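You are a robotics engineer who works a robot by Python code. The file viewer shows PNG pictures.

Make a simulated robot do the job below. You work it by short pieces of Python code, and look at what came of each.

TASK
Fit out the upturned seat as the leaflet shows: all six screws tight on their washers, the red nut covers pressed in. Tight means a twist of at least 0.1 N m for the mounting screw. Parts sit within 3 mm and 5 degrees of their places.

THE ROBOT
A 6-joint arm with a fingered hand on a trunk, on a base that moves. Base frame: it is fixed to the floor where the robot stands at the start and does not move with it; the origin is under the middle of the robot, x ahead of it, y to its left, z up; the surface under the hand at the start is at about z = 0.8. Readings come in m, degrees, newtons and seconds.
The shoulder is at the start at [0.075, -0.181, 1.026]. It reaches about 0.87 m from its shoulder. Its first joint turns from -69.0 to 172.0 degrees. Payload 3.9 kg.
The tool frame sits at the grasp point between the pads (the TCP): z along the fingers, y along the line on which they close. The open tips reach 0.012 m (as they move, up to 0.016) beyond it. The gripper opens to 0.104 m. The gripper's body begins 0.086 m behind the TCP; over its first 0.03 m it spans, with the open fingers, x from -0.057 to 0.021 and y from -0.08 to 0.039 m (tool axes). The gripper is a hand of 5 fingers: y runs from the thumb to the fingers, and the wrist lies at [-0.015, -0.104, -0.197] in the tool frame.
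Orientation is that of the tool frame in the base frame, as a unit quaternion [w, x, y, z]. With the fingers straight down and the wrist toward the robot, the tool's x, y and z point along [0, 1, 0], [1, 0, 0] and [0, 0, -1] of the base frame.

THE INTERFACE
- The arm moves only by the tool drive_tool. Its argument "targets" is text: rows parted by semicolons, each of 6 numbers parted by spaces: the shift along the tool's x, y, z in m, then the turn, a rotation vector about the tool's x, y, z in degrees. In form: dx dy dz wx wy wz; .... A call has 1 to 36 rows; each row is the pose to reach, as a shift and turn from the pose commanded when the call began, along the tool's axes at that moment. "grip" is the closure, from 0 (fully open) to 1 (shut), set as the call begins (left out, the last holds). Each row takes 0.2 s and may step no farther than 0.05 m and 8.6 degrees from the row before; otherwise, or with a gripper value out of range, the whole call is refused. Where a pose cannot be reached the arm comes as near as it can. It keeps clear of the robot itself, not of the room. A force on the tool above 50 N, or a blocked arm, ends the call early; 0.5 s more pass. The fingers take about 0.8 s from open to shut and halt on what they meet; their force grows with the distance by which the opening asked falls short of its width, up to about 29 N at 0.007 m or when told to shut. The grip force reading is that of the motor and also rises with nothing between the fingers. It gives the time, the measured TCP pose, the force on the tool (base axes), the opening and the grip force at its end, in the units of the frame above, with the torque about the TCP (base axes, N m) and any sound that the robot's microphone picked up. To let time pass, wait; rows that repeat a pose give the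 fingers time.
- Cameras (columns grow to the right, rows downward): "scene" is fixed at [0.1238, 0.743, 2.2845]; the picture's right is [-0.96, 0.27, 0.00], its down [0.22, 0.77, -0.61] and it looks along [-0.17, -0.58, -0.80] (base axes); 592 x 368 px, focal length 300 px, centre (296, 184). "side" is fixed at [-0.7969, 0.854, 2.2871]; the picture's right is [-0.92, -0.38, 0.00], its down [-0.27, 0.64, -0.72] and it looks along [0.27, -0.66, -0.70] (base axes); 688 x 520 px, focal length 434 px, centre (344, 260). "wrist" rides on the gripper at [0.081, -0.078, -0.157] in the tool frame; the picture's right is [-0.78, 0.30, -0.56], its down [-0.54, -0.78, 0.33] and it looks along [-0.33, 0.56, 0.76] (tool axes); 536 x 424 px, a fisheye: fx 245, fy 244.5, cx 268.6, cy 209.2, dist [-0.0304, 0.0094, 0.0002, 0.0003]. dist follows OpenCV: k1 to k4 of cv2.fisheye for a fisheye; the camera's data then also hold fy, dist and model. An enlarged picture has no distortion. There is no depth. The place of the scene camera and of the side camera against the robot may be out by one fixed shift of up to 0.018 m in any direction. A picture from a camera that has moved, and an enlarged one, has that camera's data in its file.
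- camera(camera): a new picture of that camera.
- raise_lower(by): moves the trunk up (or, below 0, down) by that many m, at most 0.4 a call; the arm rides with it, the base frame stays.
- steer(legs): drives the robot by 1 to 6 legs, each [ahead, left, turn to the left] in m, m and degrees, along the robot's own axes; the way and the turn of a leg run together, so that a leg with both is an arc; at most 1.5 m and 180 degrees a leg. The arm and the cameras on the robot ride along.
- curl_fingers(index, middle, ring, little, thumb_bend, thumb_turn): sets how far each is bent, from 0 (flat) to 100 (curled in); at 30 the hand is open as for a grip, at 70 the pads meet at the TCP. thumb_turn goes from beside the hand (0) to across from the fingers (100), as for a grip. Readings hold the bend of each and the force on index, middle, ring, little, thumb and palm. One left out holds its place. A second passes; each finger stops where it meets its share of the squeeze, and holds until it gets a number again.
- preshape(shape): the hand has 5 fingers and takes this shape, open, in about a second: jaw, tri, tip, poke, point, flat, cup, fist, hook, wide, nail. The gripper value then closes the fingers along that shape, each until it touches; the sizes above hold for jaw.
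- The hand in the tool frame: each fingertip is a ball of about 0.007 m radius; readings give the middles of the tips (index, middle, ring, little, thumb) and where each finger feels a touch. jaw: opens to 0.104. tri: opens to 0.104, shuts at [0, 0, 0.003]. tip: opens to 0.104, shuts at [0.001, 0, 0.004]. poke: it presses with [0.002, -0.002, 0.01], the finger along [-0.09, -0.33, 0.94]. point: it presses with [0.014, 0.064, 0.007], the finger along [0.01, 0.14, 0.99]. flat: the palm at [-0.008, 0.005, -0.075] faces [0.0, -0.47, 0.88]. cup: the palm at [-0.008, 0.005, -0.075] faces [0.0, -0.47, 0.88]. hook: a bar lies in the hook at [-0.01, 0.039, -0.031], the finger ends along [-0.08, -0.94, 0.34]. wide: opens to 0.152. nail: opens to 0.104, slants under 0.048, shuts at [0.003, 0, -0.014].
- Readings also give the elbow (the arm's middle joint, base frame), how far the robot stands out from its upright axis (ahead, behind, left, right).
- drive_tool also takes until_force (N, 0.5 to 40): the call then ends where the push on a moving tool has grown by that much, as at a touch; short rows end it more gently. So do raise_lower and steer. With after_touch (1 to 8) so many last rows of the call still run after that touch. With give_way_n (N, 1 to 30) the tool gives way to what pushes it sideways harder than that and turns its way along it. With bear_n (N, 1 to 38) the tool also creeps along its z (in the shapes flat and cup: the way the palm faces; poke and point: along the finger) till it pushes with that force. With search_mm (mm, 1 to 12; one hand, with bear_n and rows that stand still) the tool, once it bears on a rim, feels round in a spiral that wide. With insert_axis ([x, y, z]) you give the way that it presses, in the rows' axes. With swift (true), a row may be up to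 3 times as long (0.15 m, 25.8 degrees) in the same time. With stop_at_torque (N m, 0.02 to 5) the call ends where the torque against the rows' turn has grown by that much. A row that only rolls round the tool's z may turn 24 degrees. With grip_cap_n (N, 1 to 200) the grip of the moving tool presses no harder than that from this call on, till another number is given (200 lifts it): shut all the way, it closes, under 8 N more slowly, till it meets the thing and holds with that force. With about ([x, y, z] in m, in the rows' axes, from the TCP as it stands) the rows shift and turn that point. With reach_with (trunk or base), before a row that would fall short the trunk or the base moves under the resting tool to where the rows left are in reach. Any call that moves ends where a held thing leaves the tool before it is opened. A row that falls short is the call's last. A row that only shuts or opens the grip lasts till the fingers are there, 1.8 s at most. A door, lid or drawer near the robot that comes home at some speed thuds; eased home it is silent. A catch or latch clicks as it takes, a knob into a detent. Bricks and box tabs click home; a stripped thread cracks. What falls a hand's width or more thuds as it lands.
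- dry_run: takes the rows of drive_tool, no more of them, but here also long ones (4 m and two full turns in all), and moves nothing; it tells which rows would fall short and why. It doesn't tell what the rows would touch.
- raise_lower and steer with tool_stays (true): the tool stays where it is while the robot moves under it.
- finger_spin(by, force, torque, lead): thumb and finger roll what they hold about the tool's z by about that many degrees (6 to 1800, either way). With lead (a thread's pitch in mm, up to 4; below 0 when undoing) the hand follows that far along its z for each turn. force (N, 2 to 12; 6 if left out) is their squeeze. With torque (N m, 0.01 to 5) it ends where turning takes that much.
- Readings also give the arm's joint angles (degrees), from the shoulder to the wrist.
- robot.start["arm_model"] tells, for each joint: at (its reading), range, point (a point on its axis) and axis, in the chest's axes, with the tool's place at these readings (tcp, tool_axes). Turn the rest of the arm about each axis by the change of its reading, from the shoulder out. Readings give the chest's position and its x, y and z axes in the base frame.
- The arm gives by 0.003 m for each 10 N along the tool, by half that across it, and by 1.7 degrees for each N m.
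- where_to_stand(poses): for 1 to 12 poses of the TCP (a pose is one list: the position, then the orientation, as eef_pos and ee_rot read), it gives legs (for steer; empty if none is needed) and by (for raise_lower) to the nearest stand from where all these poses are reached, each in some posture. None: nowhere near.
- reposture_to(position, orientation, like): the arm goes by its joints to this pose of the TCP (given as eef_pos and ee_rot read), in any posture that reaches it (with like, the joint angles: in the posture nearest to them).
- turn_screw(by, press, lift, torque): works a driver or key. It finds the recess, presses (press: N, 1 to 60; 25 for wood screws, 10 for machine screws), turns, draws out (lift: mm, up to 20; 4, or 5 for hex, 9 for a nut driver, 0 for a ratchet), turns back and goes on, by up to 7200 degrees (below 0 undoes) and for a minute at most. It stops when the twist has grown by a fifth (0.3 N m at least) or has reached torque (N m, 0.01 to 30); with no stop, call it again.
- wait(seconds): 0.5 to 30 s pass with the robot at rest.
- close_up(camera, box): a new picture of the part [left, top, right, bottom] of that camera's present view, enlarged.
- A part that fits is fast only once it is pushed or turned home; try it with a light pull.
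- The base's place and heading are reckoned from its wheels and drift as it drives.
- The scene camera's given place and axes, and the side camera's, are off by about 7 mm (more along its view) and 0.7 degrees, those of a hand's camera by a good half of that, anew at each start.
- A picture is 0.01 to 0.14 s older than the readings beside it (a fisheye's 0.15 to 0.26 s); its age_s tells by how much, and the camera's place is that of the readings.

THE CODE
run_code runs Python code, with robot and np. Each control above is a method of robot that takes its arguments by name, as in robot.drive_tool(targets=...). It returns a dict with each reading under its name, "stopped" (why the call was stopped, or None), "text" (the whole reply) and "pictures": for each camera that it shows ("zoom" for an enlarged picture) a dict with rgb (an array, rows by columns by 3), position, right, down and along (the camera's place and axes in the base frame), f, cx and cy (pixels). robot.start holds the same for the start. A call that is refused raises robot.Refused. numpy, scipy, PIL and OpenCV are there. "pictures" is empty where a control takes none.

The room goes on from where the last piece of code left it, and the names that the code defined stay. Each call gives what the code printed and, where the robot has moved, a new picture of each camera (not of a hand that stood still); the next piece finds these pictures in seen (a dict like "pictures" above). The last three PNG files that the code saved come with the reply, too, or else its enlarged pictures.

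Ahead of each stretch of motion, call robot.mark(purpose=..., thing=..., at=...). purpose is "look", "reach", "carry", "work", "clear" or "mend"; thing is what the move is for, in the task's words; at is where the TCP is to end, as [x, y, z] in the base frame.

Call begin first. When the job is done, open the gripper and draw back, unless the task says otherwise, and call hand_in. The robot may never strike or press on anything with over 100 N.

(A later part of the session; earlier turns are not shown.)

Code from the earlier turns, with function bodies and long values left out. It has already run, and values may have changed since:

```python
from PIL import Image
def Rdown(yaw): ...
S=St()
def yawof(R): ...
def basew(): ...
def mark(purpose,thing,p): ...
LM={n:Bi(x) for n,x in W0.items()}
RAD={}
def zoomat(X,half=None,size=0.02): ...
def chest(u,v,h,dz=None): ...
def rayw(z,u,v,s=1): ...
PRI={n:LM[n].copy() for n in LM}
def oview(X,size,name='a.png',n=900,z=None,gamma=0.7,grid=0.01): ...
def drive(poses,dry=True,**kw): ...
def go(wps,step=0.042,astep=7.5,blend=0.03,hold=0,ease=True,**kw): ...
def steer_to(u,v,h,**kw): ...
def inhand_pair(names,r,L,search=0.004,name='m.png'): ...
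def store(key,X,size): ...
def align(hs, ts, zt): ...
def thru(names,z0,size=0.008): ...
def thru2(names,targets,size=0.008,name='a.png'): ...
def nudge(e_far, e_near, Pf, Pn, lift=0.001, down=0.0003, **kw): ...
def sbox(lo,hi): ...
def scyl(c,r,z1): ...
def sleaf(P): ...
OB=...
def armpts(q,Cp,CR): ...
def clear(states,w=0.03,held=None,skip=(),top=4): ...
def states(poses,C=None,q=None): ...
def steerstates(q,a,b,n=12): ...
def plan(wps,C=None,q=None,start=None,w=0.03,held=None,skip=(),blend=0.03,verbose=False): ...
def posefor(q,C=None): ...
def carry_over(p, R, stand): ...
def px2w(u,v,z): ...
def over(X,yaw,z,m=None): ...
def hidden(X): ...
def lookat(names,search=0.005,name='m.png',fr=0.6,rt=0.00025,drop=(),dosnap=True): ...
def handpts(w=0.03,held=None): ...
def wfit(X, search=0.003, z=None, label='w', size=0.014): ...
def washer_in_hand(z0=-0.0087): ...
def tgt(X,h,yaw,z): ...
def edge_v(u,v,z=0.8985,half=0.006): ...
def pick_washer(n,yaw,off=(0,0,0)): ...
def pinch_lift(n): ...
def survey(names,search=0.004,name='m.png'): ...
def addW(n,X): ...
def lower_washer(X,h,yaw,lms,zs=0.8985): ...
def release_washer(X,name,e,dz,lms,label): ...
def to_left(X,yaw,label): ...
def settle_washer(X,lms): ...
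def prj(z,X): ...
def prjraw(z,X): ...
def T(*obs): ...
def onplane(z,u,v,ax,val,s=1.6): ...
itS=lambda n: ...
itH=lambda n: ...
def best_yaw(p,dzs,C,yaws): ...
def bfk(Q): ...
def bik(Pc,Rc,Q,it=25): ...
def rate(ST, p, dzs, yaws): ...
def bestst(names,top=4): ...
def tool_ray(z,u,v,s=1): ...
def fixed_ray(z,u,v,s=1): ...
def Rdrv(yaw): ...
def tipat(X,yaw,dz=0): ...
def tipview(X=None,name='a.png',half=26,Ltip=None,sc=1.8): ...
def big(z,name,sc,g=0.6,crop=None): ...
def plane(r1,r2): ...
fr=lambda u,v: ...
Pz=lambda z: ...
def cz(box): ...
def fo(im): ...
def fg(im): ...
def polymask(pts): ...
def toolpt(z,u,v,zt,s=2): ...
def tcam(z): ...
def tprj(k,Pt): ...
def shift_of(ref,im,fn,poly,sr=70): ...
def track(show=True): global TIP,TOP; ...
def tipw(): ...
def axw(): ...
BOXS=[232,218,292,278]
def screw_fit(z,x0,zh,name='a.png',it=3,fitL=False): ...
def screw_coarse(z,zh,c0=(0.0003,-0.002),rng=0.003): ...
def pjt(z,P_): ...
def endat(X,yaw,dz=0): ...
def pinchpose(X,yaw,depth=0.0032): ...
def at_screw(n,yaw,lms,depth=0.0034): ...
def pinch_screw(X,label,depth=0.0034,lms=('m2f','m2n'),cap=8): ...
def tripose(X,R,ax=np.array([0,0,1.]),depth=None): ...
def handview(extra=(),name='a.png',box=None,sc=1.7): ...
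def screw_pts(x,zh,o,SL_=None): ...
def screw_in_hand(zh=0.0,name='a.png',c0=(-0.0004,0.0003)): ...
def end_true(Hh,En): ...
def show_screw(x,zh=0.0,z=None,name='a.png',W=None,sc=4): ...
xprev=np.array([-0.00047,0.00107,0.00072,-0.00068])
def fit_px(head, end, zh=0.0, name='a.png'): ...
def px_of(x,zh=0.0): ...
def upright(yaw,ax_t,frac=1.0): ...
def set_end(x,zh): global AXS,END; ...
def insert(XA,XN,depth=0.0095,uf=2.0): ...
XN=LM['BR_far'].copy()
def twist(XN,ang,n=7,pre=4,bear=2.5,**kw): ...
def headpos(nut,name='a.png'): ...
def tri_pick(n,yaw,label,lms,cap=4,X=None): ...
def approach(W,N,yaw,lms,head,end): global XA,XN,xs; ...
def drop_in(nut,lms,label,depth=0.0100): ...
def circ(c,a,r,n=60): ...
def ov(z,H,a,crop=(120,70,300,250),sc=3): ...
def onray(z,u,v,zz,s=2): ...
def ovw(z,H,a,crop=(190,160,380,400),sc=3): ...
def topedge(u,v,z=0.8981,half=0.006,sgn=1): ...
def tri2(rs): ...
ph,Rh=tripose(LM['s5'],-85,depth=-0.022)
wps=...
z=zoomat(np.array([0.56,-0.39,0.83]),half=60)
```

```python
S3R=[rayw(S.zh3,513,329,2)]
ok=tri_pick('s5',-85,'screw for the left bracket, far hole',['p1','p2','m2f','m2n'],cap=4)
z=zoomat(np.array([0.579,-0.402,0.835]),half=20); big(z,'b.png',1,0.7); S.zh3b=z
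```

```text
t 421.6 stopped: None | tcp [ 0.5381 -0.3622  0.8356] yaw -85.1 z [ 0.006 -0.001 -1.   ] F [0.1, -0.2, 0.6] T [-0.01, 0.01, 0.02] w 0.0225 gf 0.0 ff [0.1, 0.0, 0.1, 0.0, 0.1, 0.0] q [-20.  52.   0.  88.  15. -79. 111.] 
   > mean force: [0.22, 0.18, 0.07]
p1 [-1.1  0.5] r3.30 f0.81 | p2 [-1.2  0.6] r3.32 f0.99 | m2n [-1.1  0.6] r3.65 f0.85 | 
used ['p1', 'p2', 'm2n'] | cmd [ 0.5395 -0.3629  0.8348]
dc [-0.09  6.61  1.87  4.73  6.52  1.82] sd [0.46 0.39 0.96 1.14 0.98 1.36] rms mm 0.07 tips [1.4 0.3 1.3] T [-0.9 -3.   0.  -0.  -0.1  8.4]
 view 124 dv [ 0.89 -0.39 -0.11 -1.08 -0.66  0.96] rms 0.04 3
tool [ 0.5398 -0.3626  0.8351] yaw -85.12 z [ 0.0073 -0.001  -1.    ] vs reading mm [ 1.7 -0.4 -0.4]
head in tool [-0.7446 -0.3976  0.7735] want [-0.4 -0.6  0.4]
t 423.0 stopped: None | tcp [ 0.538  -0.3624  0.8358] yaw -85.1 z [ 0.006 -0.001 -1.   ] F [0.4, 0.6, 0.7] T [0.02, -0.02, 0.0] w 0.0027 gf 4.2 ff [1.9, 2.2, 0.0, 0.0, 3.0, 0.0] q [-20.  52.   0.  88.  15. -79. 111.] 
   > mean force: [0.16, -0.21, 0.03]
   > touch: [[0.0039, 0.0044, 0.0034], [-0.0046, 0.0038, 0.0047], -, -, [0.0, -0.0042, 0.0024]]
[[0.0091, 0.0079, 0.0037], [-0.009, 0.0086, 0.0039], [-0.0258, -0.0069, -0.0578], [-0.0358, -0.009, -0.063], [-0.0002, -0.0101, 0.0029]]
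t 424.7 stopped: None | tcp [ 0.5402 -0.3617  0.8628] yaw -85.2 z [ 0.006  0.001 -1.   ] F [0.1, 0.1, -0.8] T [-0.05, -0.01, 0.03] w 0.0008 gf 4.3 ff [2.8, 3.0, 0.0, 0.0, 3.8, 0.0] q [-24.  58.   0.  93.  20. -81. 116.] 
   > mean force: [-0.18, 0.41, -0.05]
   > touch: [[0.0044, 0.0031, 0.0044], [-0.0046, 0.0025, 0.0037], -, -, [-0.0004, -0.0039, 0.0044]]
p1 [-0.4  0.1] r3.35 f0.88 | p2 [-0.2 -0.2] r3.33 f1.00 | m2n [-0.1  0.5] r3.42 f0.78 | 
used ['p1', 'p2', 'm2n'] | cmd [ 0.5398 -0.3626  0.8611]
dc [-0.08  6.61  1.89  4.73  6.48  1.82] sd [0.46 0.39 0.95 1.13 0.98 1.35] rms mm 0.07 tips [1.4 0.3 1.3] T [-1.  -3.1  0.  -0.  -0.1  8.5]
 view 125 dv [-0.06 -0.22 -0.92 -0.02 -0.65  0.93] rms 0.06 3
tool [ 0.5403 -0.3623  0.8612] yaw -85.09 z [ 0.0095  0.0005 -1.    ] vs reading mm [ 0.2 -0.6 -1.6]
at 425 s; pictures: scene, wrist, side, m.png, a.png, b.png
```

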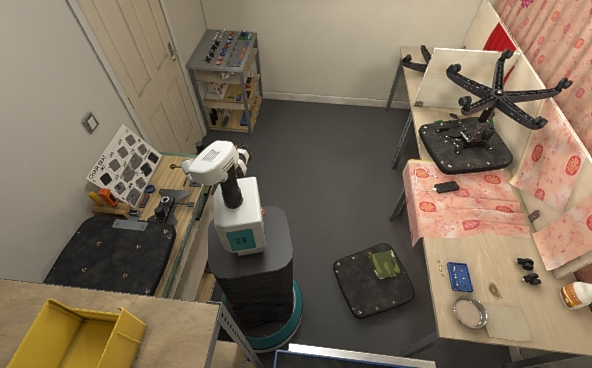

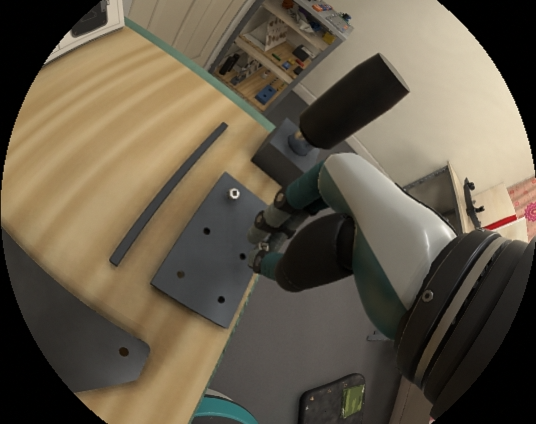

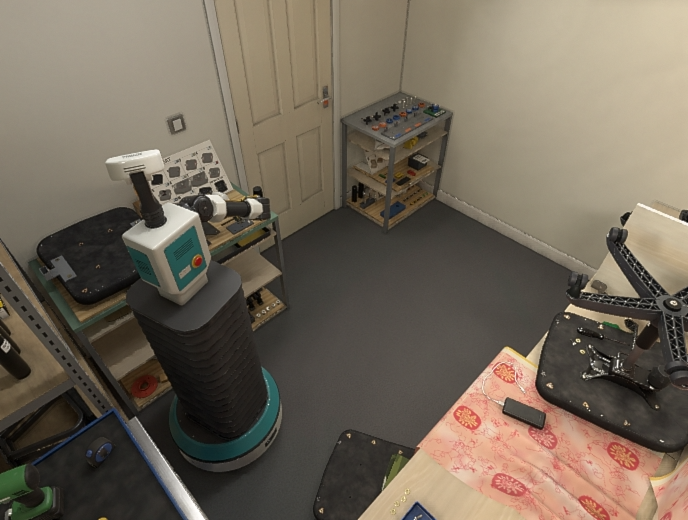

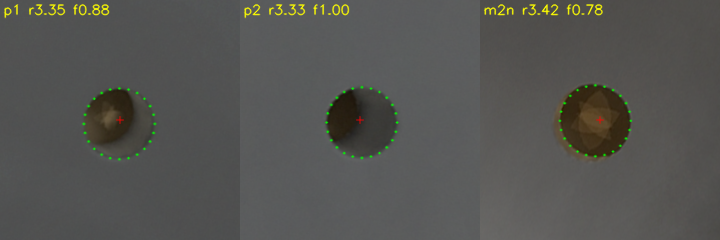

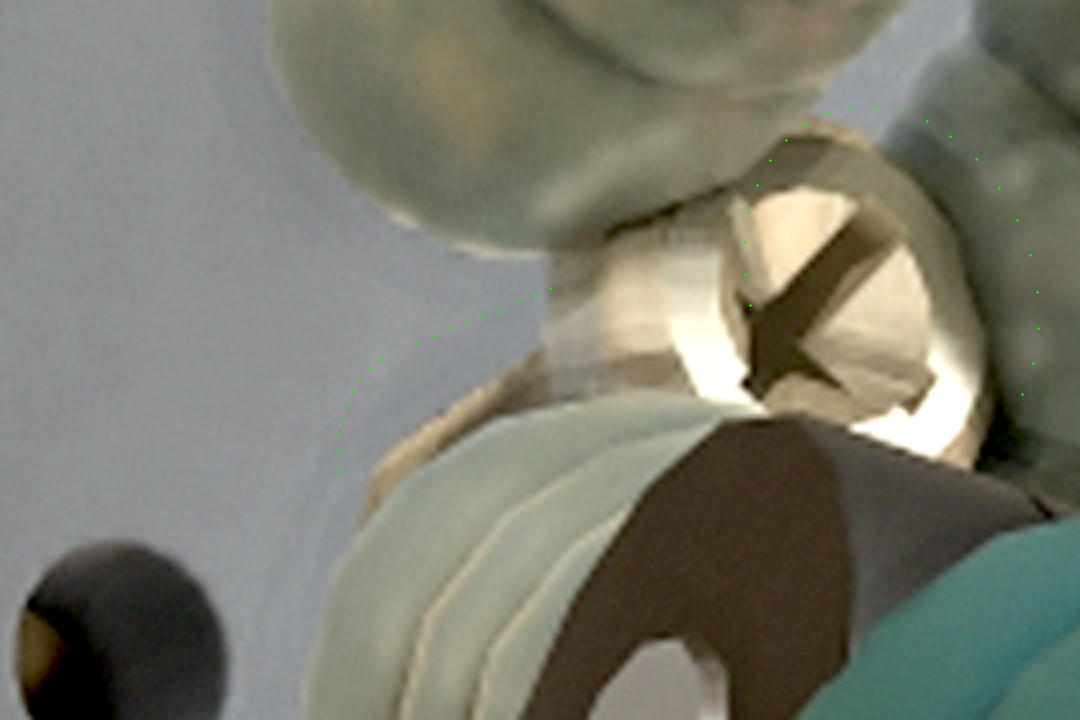

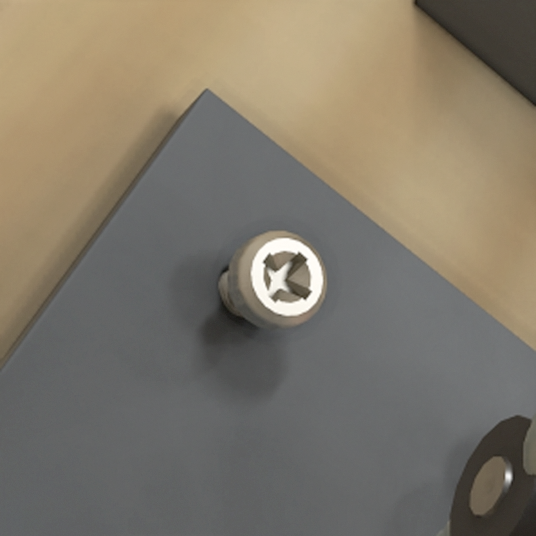

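```python
stL=(0.125,0.17,60)
HELD=[((0,0,0.02),0.004)]
def trip(pT,yawT,st,via,w=0.008,held=HELD):
    p,R=carry_over(pT,yawT,st); wps=via+[(p,R)]
    print(p.round(3),round(yawof(R)),plan(wps,w=w,held=held)); print('   steer',clear(steerstates(S.planq,basew(),st),w,held)); return wps
for pT in([0.78,0.40,0.985],[0.81,0.41,0.975]):
    wps=trip(np.array(pT),35,stL,[(S.pw+[0.01,0.005,0.04],S.Rw),(np.array([0.66,-0.27,0.955]),Rdown(-50))])
    print('   then',plan([(np.array([0.853,0.423,0.93]),Rdown(35))],C=chest(*stL),q=S.planq,start=(np.array(pT),Rdown(35)),w=0.008,held=HELD))
```

```text
[ 0.751 -0.112  0.985] -8 n 13 margin 33 err 0.0000 elbow_z 1.07 maxdq 10 det -27..-8 q [ 21.  31.   0.  91.  15. -79.  24.]
    table 0.040(held@0), lift 0.058(hand7@0), sock 0.064(held@8), knob 0.076(tip@11)
   steer tubeR 0.034(held@2), driver 0.052(hand6@3), seat 0.069(held@10), tubeL 0.076(tip@11)
   then n 4 margin 39 err 0.0000 elbow_z 1.08 maxdq 12 det -30..-27 q [ 36.  26.   0.  58.  13. -61.  13.]
    seat 0.012(held@3), tubeL 0.046(tip@1), shelf1 0.082(hand12@3), table 0.092(held@3)
[ 0.78  -0.125  0.975] -8 n 13 margin 33 err 0.0000 elbow_z 1.08 maxdq 10 det -29..-8 q [ 27.  30.   0.  81.  15. -74.  20.]
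    table 0.040(held@0), lift 0.058(hand7@0), driver 0.062(hand7@12), sock 0.069(held@8)
   steer driver 0.020(hand6@3), tubeR 0.024(held@2), seat 0.059(held@10), tubeL 0.063(tip@11)
   then n 4 margin 43 err 0.0000 elbow_z 1.09 maxdq 8 det -30..-27 q [ 36.  26.   0.  58.  13. -61.  13.]
    seat 0.012(held@3), tubeL 0.048(tip@1), shelf1 0.082(hand12@3), table 0.092(held@3)
at 425 s; pictures: none, as the robot has not moved
```

```python
pT=np.array([0.78,0.40,0.985])
wps=trip(pT,35,stL,[(S.pw+[0.01,0.005,0.04],S.Rw),(np.array([0.66,-0.27,0.955]),Rdown(-50))])
mark('carry','screw for the left bracket, far hole',np.array([0.853,0.423,0.912]))
go(wps,step=0.027,astep=5)
steer_to(*stL)
lookat(['WLf','WLn','ML_far','ML_near','CL','MR_far'],search=0.008)
print(S.r['finger forces'],S.r.get('touch'))
```

```text
[ 0.751 -0.112  0.985] -8 n 13 margin 33 err 0.0000 elbow_z 1.07 maxdq 10 det -27..-8 q [ 21.  31.   0.  91.  15. -79.  24.]
    table 0.040(held@0), lift 0.058(hand7@0), sock 0.064(held@8), knob 0.076(tip@11)
   steer tubeR 0.034(held@2), driver 0.052(hand6@3), seat 0.069(held@10), tubeL 0.076(tip@11)
t 429.6 stopped: None | tcp [ 0.7501 -0.1133  0.9834] yaw -8.5 z [-0.01  -0.003 -1.   ] F [-0.1, 0.4, 0.1] T [-0.03, 0.01, 0.03] w 0.001 gf 4.2 ff [2.6, 2.7, 0.0, 0.0, 3.3, 0.1] q [ 21.  30.   0.  92.  15. -80.  24.] 
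   > touch: [[0.0037, 0.0027, 0.0043], [-0.0046, 0.0025, 0.0047], -, -, [-0.0004, -0.0055, 0.0038]]
t 432.2 stopped: None | tcp [0.78   0.4052 0.9835] yaw 35.3 z [-0.002 -0.008 -1.   ] F [-0.5, -0.3, -0.3] T [0.02, 0.03, 0.02] w 0.001 gf 3.8 ff [2.5, 2.7, 0.1, 0.1, 3.2, 0.0] q [ 21.  30.   0.  92.  15. -80.  24.] 
   > touch: [[0.0037, 0.0035, 0.0035], [-0.0051, 0.0044, 0.0036], -, -, [0.0001, -0.0041, 0.0032]]
base [ 0.1275  0.1715 60.625 ]
WLf [-1.4  0.5] r8.89 f0.33 | WLn [ 1.5 -2.8] r8.90 f1.00 | ML_near [ 1.1 -3. ] r3.60 f1.00 | CL [ 0.9 -2.6] r3.61 f0.89 | MR_far [ 1.1 -3.2] r3.57 f0.86 | 
used ['WLn', 'ML_near', 'CL', 'MR_far'] | cmd [0.78   0.4052 0.9835]
dc [-0.1   6.62  1.91  4.74  6.57  1.84] sd [0.46 0.39 0.95 1.13 0.97 1.35] rms mm 0.07 tips [1.4 0.3 1.3] T [-1.8 -1.2 -0.  -0.   0.  10. ]
 view 126 dv [-0.02  0.04 -0.67 -1.38 -0.89 -0.2 ] rms 0.03 4
tool [0.7795 0.4076 0.9829] yaw 35.31 z [-0.0042 -0.0065 -1.    ] vs reading mm [ 0.9 -0.7 -0.5]
[2.5, 2.7, 0.1, 0.1, 3.2, 0.0] [[0.0037, 0.0035, 0.0035], [-0.0051, 0.0044, 0.0036], None, None, [0.0001, -0.0041, 0.0032]]
at 432 s; pictures: scene, wrist, side, m.png
```

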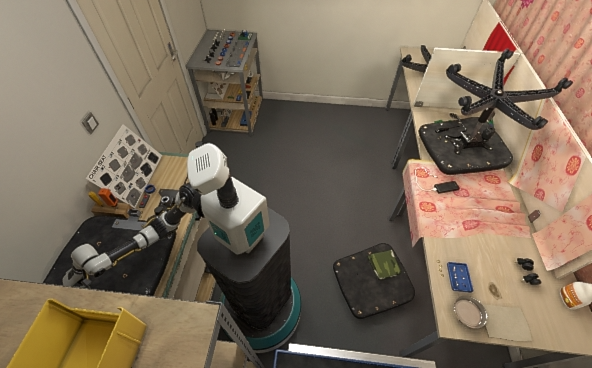

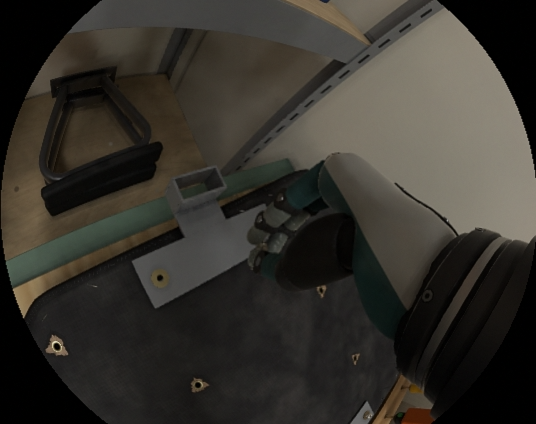

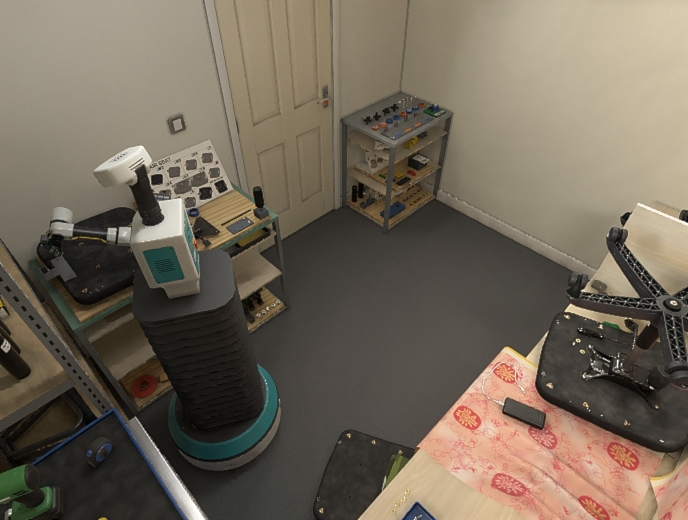

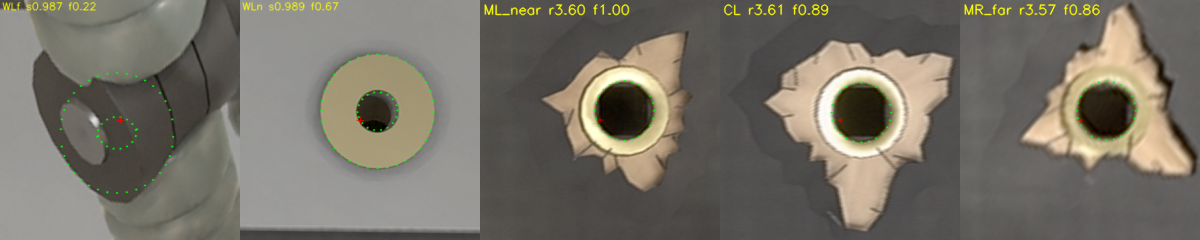

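```python
END=np.array([0,-0.0005,0.0204])
p,R=endat(LM['WLf'],35,0.010)
go([(p+[-0.012,-0.003,0.018],R),(p,R)],step=0.022,astep=4,blend=0.015,hold=2)
LML=['WLn','ML_far','ML_near','CL','MR_far','WLf']
lookat(LML); S.zs=cz(BOXS); show_screw(xprev,0.0,W=LM['WLf']); print(px_of(xprev),S.r.get('touch'),S.r['fingertips'])
```

```text
t 433.8 stopped: None | tcp [0.8534 0.4234 0.9311] yaw 34.8 z [-0.004  0.001 -1.   ] F [0.2, -0.1, 0.6] T [0.01, -0.01, 0.01] w 0.001 gf 3.6 ff [2.7, 2.7, 0.0, 0.0, 3.2, 0.0] q [ 33.  28.   0.  63.  15. -63.  15.] 
   > mean force: [0.16, 0.05, 0.36]
   > touch: [[0.0045, 0.0036, 0.004], [-0.0051, 0.0045, 0.0038], -, -, [0.0003, -0.0036, 0.0038]]
WLn [-0.7  1. ] r8.92 f1.00 | ML_far [0.3 1. ] r3.59 f1.00 | MR_far [0.4 0.8] r3.58 f0.89 | WLf [0.  1.4] r8.98 f0.57 | 
used ['WLn', 'ML_far', 'MR_far'] | cmd [0.8545 0.4227 0.9305]
dc [-0.1   6.62  1.89  4.76  6.57  1.79] sd [0.46 0.39 0.95 1.13 0.96 1.34] rms mm 0.07 tips [1.4 0.3 1.3] T [-2.1 -0.9 -0.  -0.   0.   8.8]
 view 127 dv [ 0.3  -0.4  -0.75 -1.17  0.16 -1.07] rms 0.01 3
tool [0.8539 0.422  0.9307] yaw 34.80 z [-0.0027  0.0032 -1.    ] vs reading mm [ 0.3 -0.8 -0.3]
[array([893., 284.]), array([438., 464.])] [[0.0045, 0.0036, 0.004], [-0.0051, 0.0045, 0.0038], None, None, [0.0003, -0.0036, 0.0038]] [[0.0085, 0.0056, 0.0049], [-0.0092, 0.0075, 0.0041], [-0.0246, -0.006, -0.0625], [-0.0375, -0.0075, -0.0677], [-0.0001, -0.0118, 0.0026]]
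at 434 s; pictures: scene, wrist, side, m.png, a.png
```

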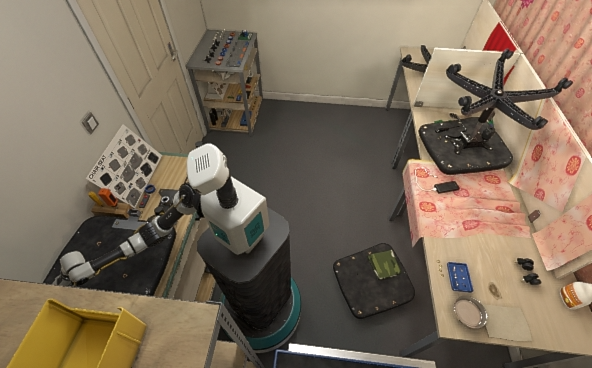

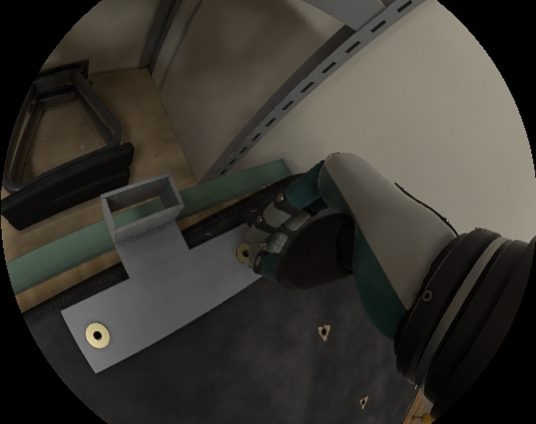

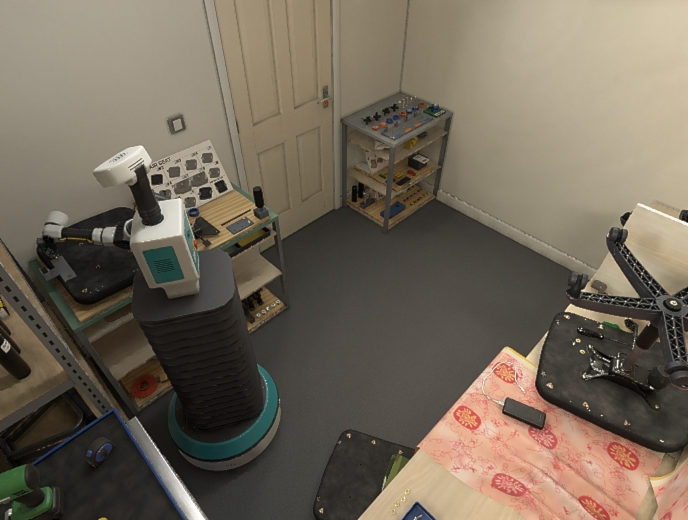

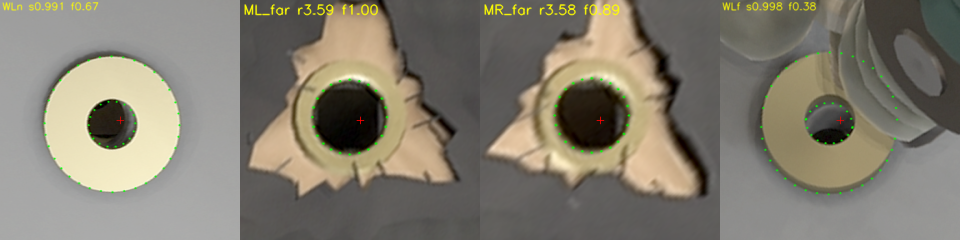

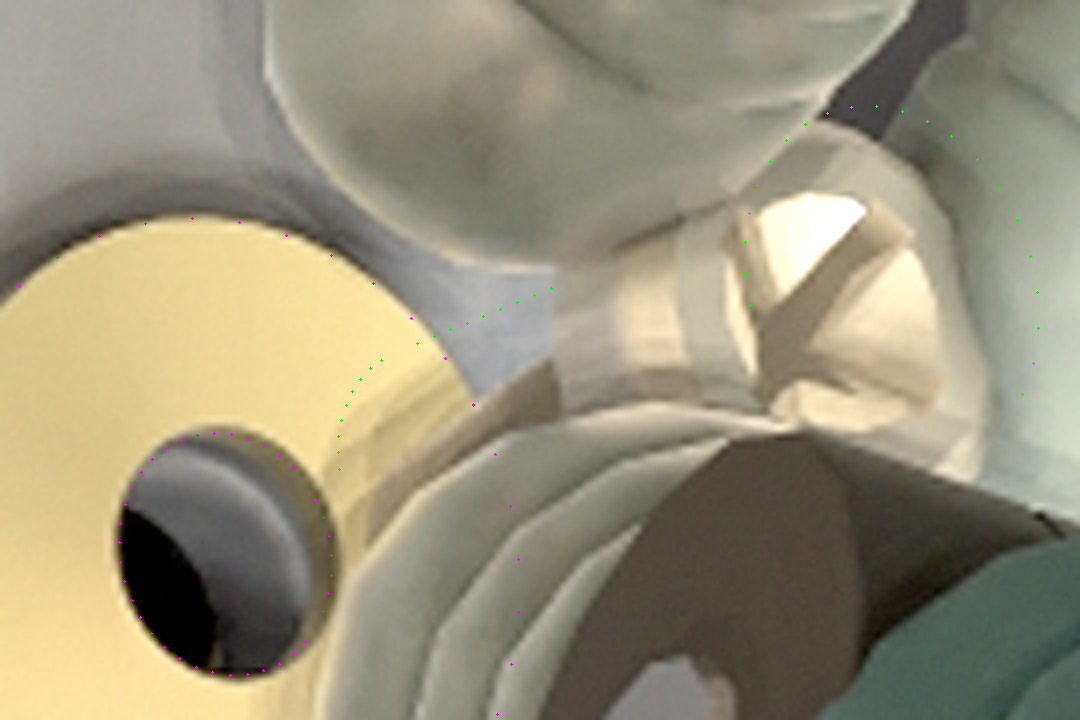

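```python
zh=0.0008; xs=fit_px((835,308),(462,566),zh); show_screw(xs,zh,W=LM['WLf']); set_end(xs,zh)
```

```text
[ 0.3706  0.1443 -2.1239 -1.4456]
END [-1.91 -1.11 20.73] tilt [-6.2 -4.2] world axis [-0.001 -0.127 -0.992]
at 434 s; pictures: a.png
```

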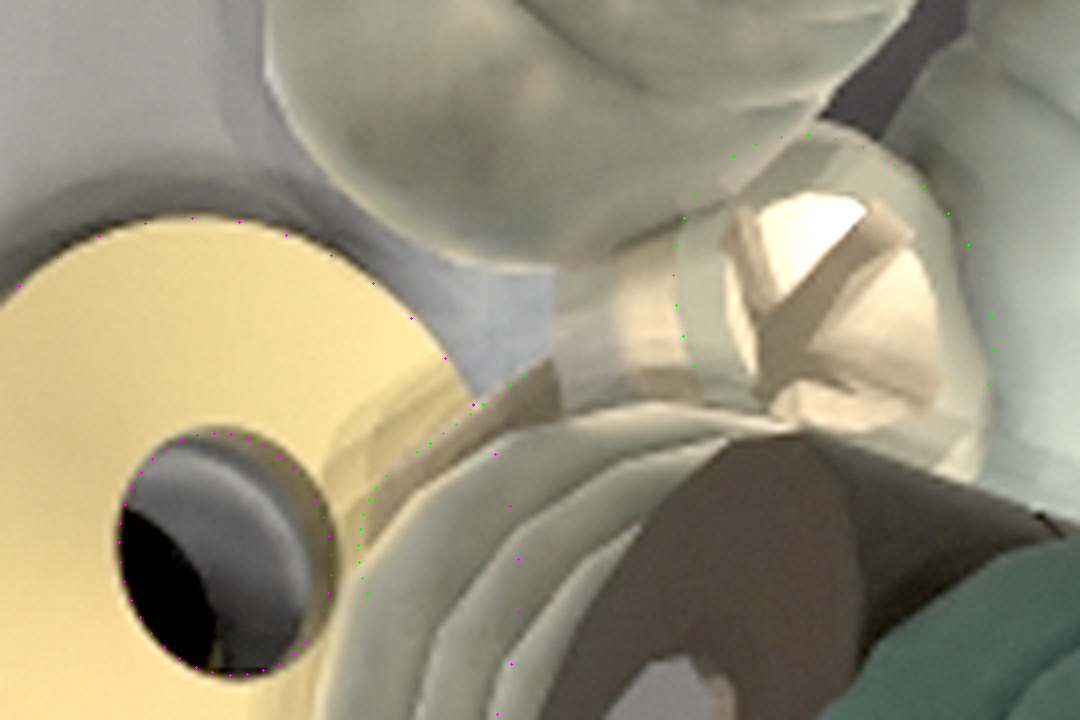

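```python
print({k:(LM[k]*1000).round(1) for k in('BL_far','WLf','hLf','BL_near','WLn','hLn')})
v1=oview(np.array([0.715,0.423,0.8981]),0.035,None,600); v2=oview(np.array([0.848,0.423,0.8981]),0.035,None,600)
Image.fromarray(np.hstack([v1,v2])).save('a.png')
for u in(0.70,0.73,0.82): print(u,topedge(u,0.398,sgn=-1),topedge(u,0.448))
```

```text
{'BL_far': array([853.4, 423.2, 893.7]), 'WLf': array([854.1, 422.4, 900.1]), 'hLf': array([853. , 421.8, 898.2]), 'BL_near': array([712.7, 422.4, 893.7]), 'WLn': array([712. , 422. , 900.1]), 'hLn': array([712. , 423.3, 898.2])}
0.7 [(0.39868, np.float64(15.3))] [(0.44848, np.float64(10.2))]
0.73 [(0.39828, np.float64(14.1))] [(0.44812, np.float64(8.3)), (0.44772, np.float64(3.9))]
0.82 [(0.39713, np.float64(13.5))] [(0.44708, np.float64(8.2))]
at 434 s; pictures: a.png
```

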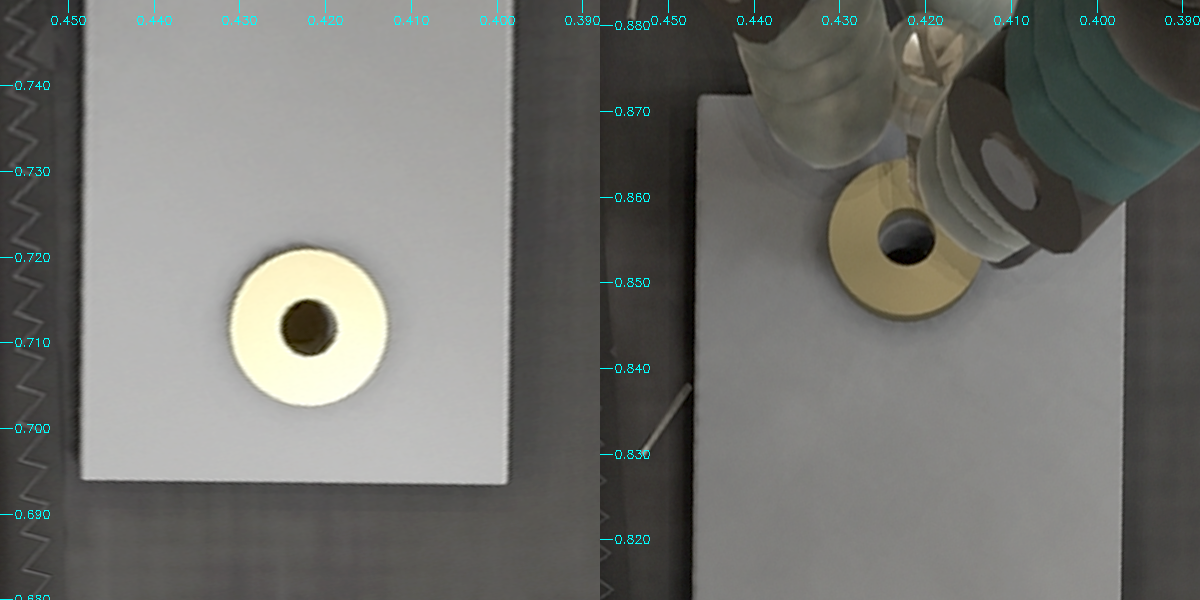

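```python
XN=LM['BL_far'].copy(); XA=np.array([0.8537,0.4222,0.9001])
R_=upright(35,AXS,0.9); go([(XA+[0,0,0.002]-R_@END,R_)],step=0.005,astep=2,hold=2)
lookat(LML,drop=('WLf',)); S.zs=cz(BOXS); show_screw(xs,zh,W=LM['WLf']); print('end-aim',(S.pw+S.Rw@END-XA)*1000,px_of(xs,zh),S.Rw@AXS)
```

```text
t 435.3 stopped: None | tcp [0.8542 0.4243 0.9227] yaw 34.7 z [-0.002  0.113 -0.994] F [0.9, 0.2, -0.2] T [0.06, 0.05, -0.04] w 0.001 gf 3.9 ff [2.5, 2.6, 0.0, 0.1, 3.1, 0.0] q [ 29.  31.   0.  65.  21. -57.  16.] 
   > mean force: [0.24, -0.44, 0.09]
   > touch: [[0.0033, 0.003, 0.0037], [-0.0047, 0.0045, 0.0039], -, -, [0.0006, -0.0032, 0.0041]]
WLn [-1.2  0.5] r8.91 f0.97 | ML_far [-1.1 -0.1] r3.58 f1.00 | MR_far [-1.4 -0.1] r3.57 f0.92 | WLf [-1.   0.3] r8.90 f0.58 | 
used ['WLn', 'ML_far', 'MR_far'] | cmd [0.8535 0.422  0.9229]
dc [-0.1   6.62  1.88  4.77  6.57  1.76] sd [0.46 0.39 0.95 1.13 0.96 1.34] rms mm 0.07 tips [1.4 0.3 1.3] T [-1.6 -1.3 -0.  -0.   0.   9.3]
 view 128 dv [ 0.64 -0.2  -0.39 -0.64 -0.55  1.19] rms 0.03 3
tool [0.8554 0.4221 0.9226] yaw 34.83 z [-0.0008  0.1144 -0.9934] vs reading mm [ 0.9 -2.2 -0.1]
end-aim [1.8635 0.0663 1.6488] [array([835., 308.]), array([465., 564.])] [ 0.0009 -0.0164 -0.9999]
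at 435 s; pictures: scene, wrist, side, m.png, a.png
```

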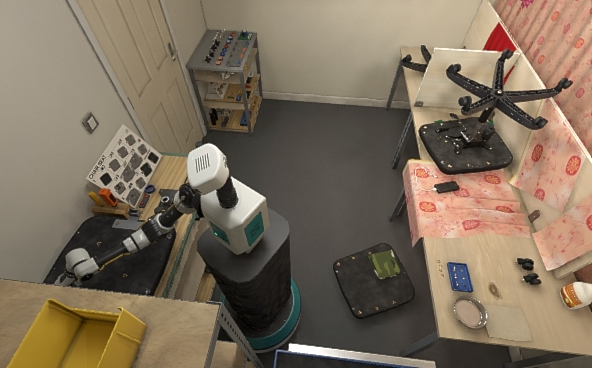

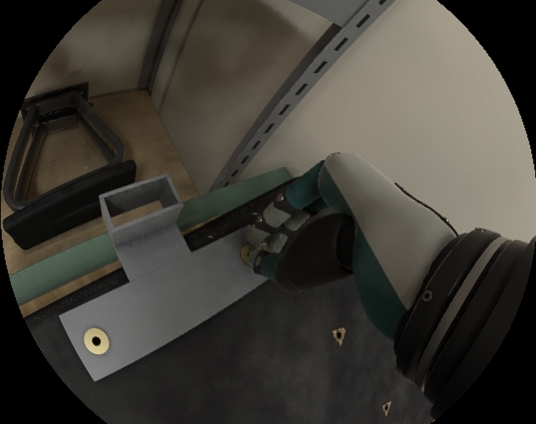

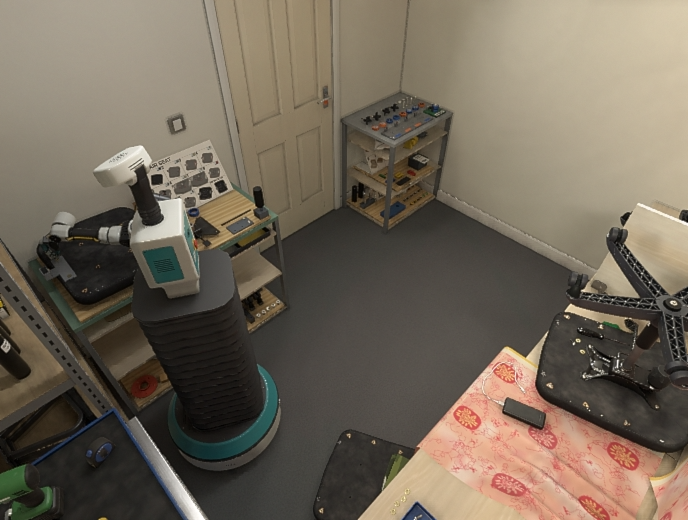

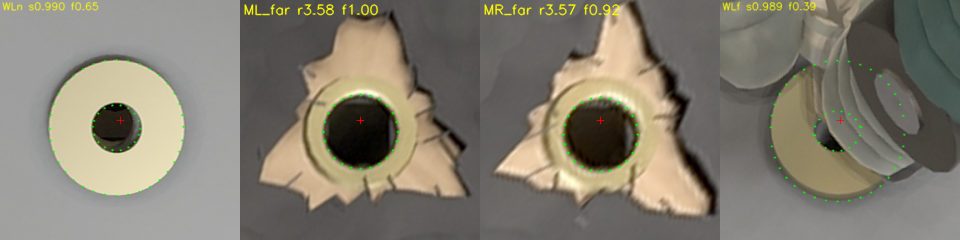

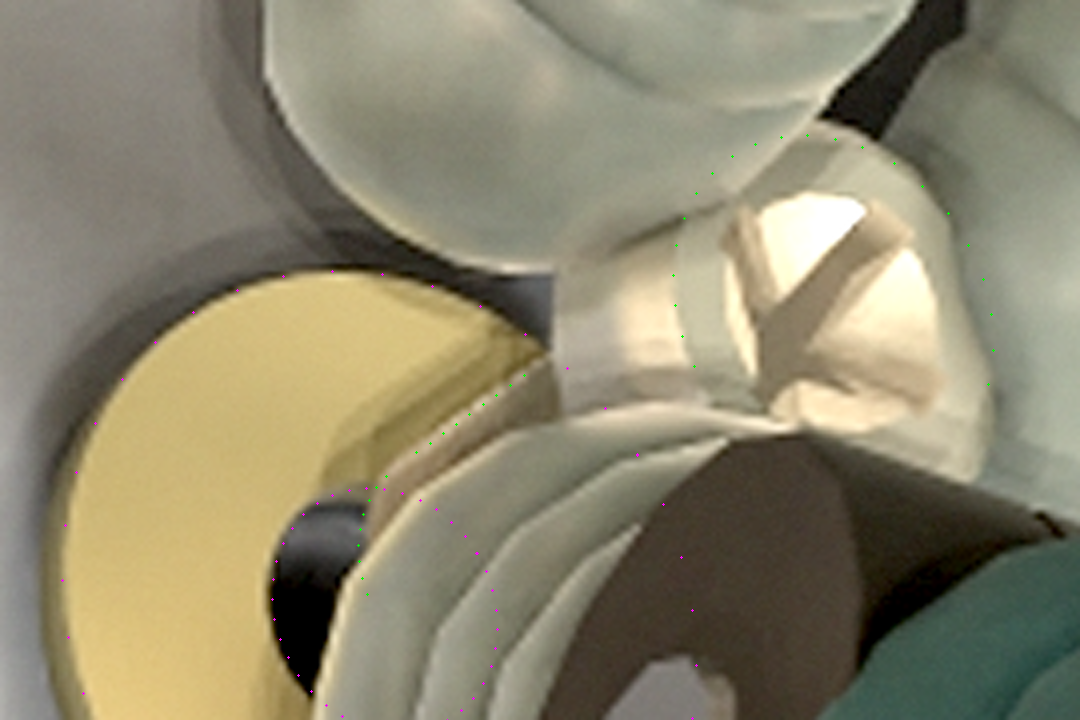

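```python
R0=S.Rw.copy(); p=XA+[0,0,0.0009]-R0@END
drive([(p,R0)]*3,dry=False)
lookat(LML,drop=('WLf',)); S.zs=cz(BOXS); show_screw(xs,zh,W=LM['WLf']); e=(S.pw+S.Rw@END-XA)*1000; print('end-aim',e)
```

```text
t 436.0 stopped: None | tcp [0.8519 0.4228 0.9227] yaw 34.8 z [-0.002  0.113 -0.994] F [0.1, -0.1, -0.6] T [0.01, 0.02, -0.03] w 0.001 gf 4.0 ff [2.5, 2.7, 0.0, 0.0, 3.1, 0.0] q [ 28.  31.   0.  66.  21. -57.  17.] 
   > mean force: [0.5, 0.16, -0.33]
   > touch: [[0.0041, 0.0024, 0.0043], [-0.0053, 0.0041, 0.0038], -, -, [-0.0002, -0.0041, 0.0044]]
WLn [0.2 1. ] r8.86 f1.00 | ML_far [-0.5  0.8] r3.57 f1.00 | MR_far [-0.6  0.7] r3.55 f0.89 | 
used ['WLn', 'ML_far', 'MR_far'] | cmd [0.8535 0.422  0.9218]
dc [-0.09  6.62  1.85  4.81  6.53  1.75] sd [0.46 0.39 0.95 1.12 0.95 1.34] rms mm 0.07 tips [1.4 0.3 1.3] T [-1.4 -1.8 -0.  -0.   0.   9.7]
 view 129 dv [-0.05 -0.86  0.45  1.38 -0.13  1.72] rms 0.02 3
tool [0.8528 0.4214 0.9221] yaw 34.82 z [-0.001   0.1143 -0.9934] vs reading mm [ 0.9 -1.2 -0.6]
end-aim [-0.7721 -0.5882  1.1993]
at 436 s; pictures: scene, wrist, side, m.png, a.png
```

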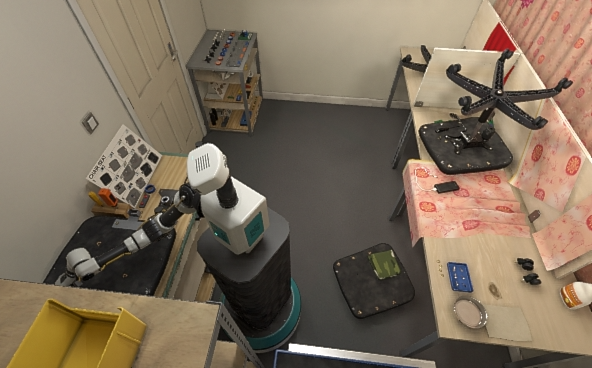

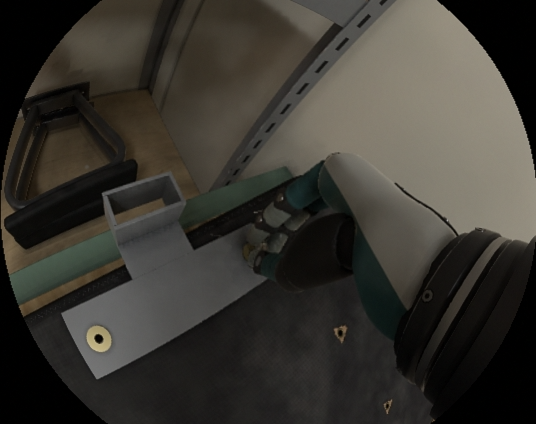

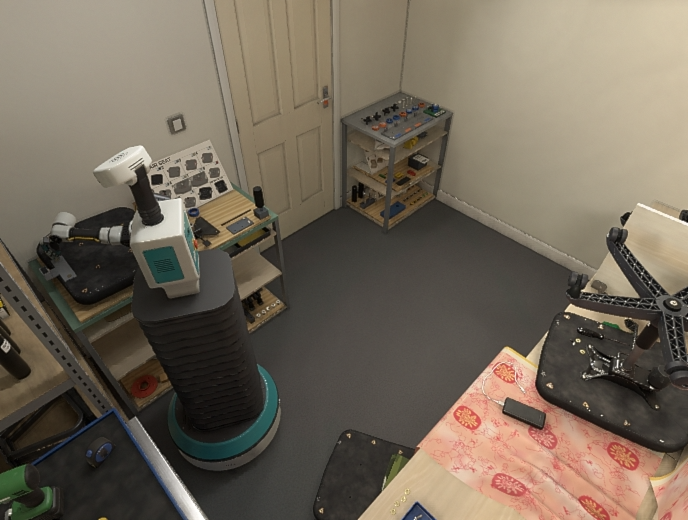

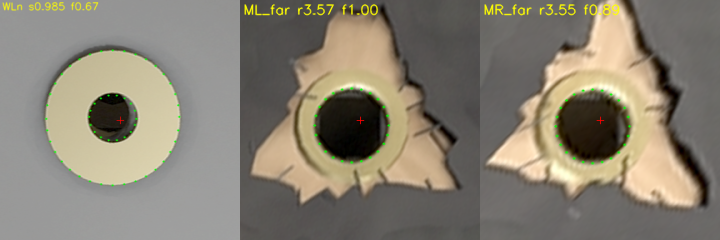

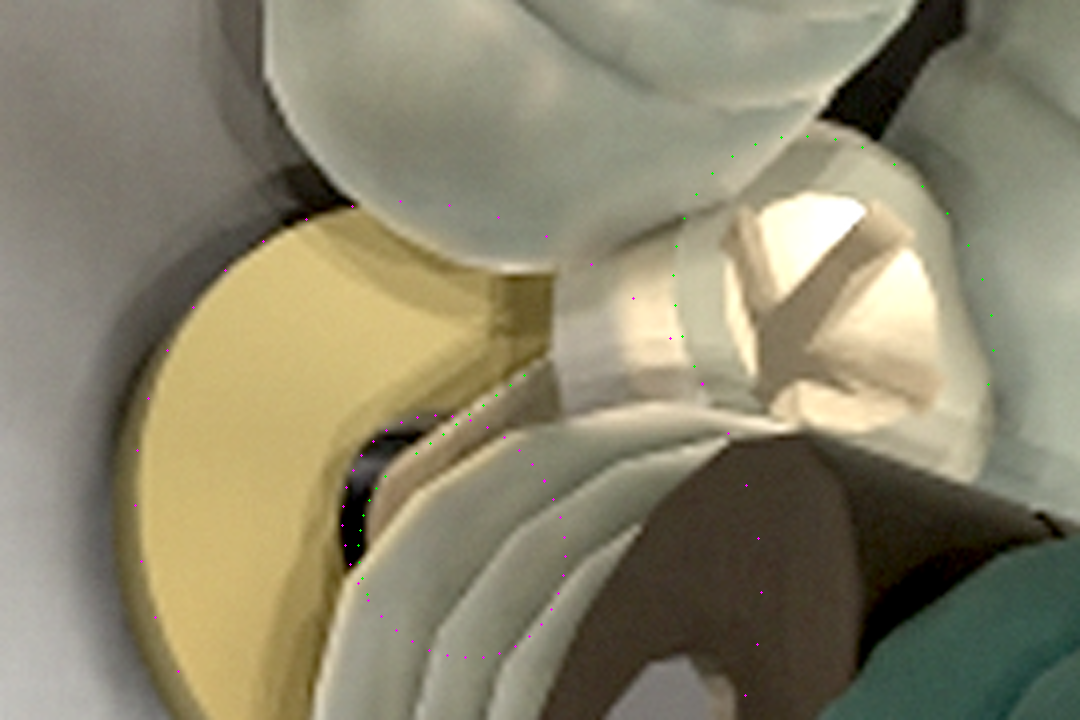

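```python
def lower_end(XA,dzs,uf=1.2,gain=0.8):
    R0=S.Rw.copy(); e0=S.pw+R0@END; t=e0+(XA-e0)*gain
    return drive([(np.array([t[0],t[1],XA[2]+dz])-R0@END,R0) for dz in dzs],dry=False,until_force=uf)
r=lower_end(XA,[0.0008,0.0006,-0.0006,-0.002,-0.0035,-0.005,-0.005])
lookat(LML,drop=('WLf',)); S.zs=cz(BOXS); show_screw(xs,zh,W=LM['WLf']); print('end-nut',(S.pw+S.Rw@END-XN)*1000)
```

```text
t 437.6 stopped: None | tcp [0.8516 0.4213 0.9168] yaw 34.8 z [-0.003  0.111 -0.994] F [0.9, 0.7, 0.0] T [-0.02, -0.01, -0.03] w 0.001 gf 4.5 ff [2.5, 2.7, 0.1, 0.0, 3.1, 0.0] q [ 29.  30.   0.  65.  21. -56.  16.] 
   > touch: [[0.0043, 0.0037, 0.004], [-0.0048, 0.0046, 0.0037], -, -, [-0.0001, -0.0038, 0.0042]]
WLn [-0.6  0.1] r8.80 f0.86 | ML_far [-2.7  1.5] r3.53 f0.99 | MR_far [-2.9  3.4] r3.52 f0.94 | 
used ['WLn', 'ML_far', 'MR_far'] | cmd [0.8534 0.4219 0.9159]
dc [-0.1   6.61  1.85  4.8   6.58  1.71] sd [0.46 0.39 0.95 1.12 0.95 1.34] rms mm 0.07 tips [1.4 0.3 1.3] T [-1.2 -1.8 -0.  -0.  -0.   9.7]
 view 130 dv [ 0.42  0.03  1.58 -0.97 -1.97  0.04] rms 0.01 3
tool [0.8532 0.4223 0.9167] yaw 34.83 z [ 0.001   0.115  -0.9934] vs reading mm [ 1.5  0.9 -0.2]
end-nut [ 0.0284 -0.7794  2.2084]
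at 438 s; pictures: scene, wrist, side, m.png, a.png
```

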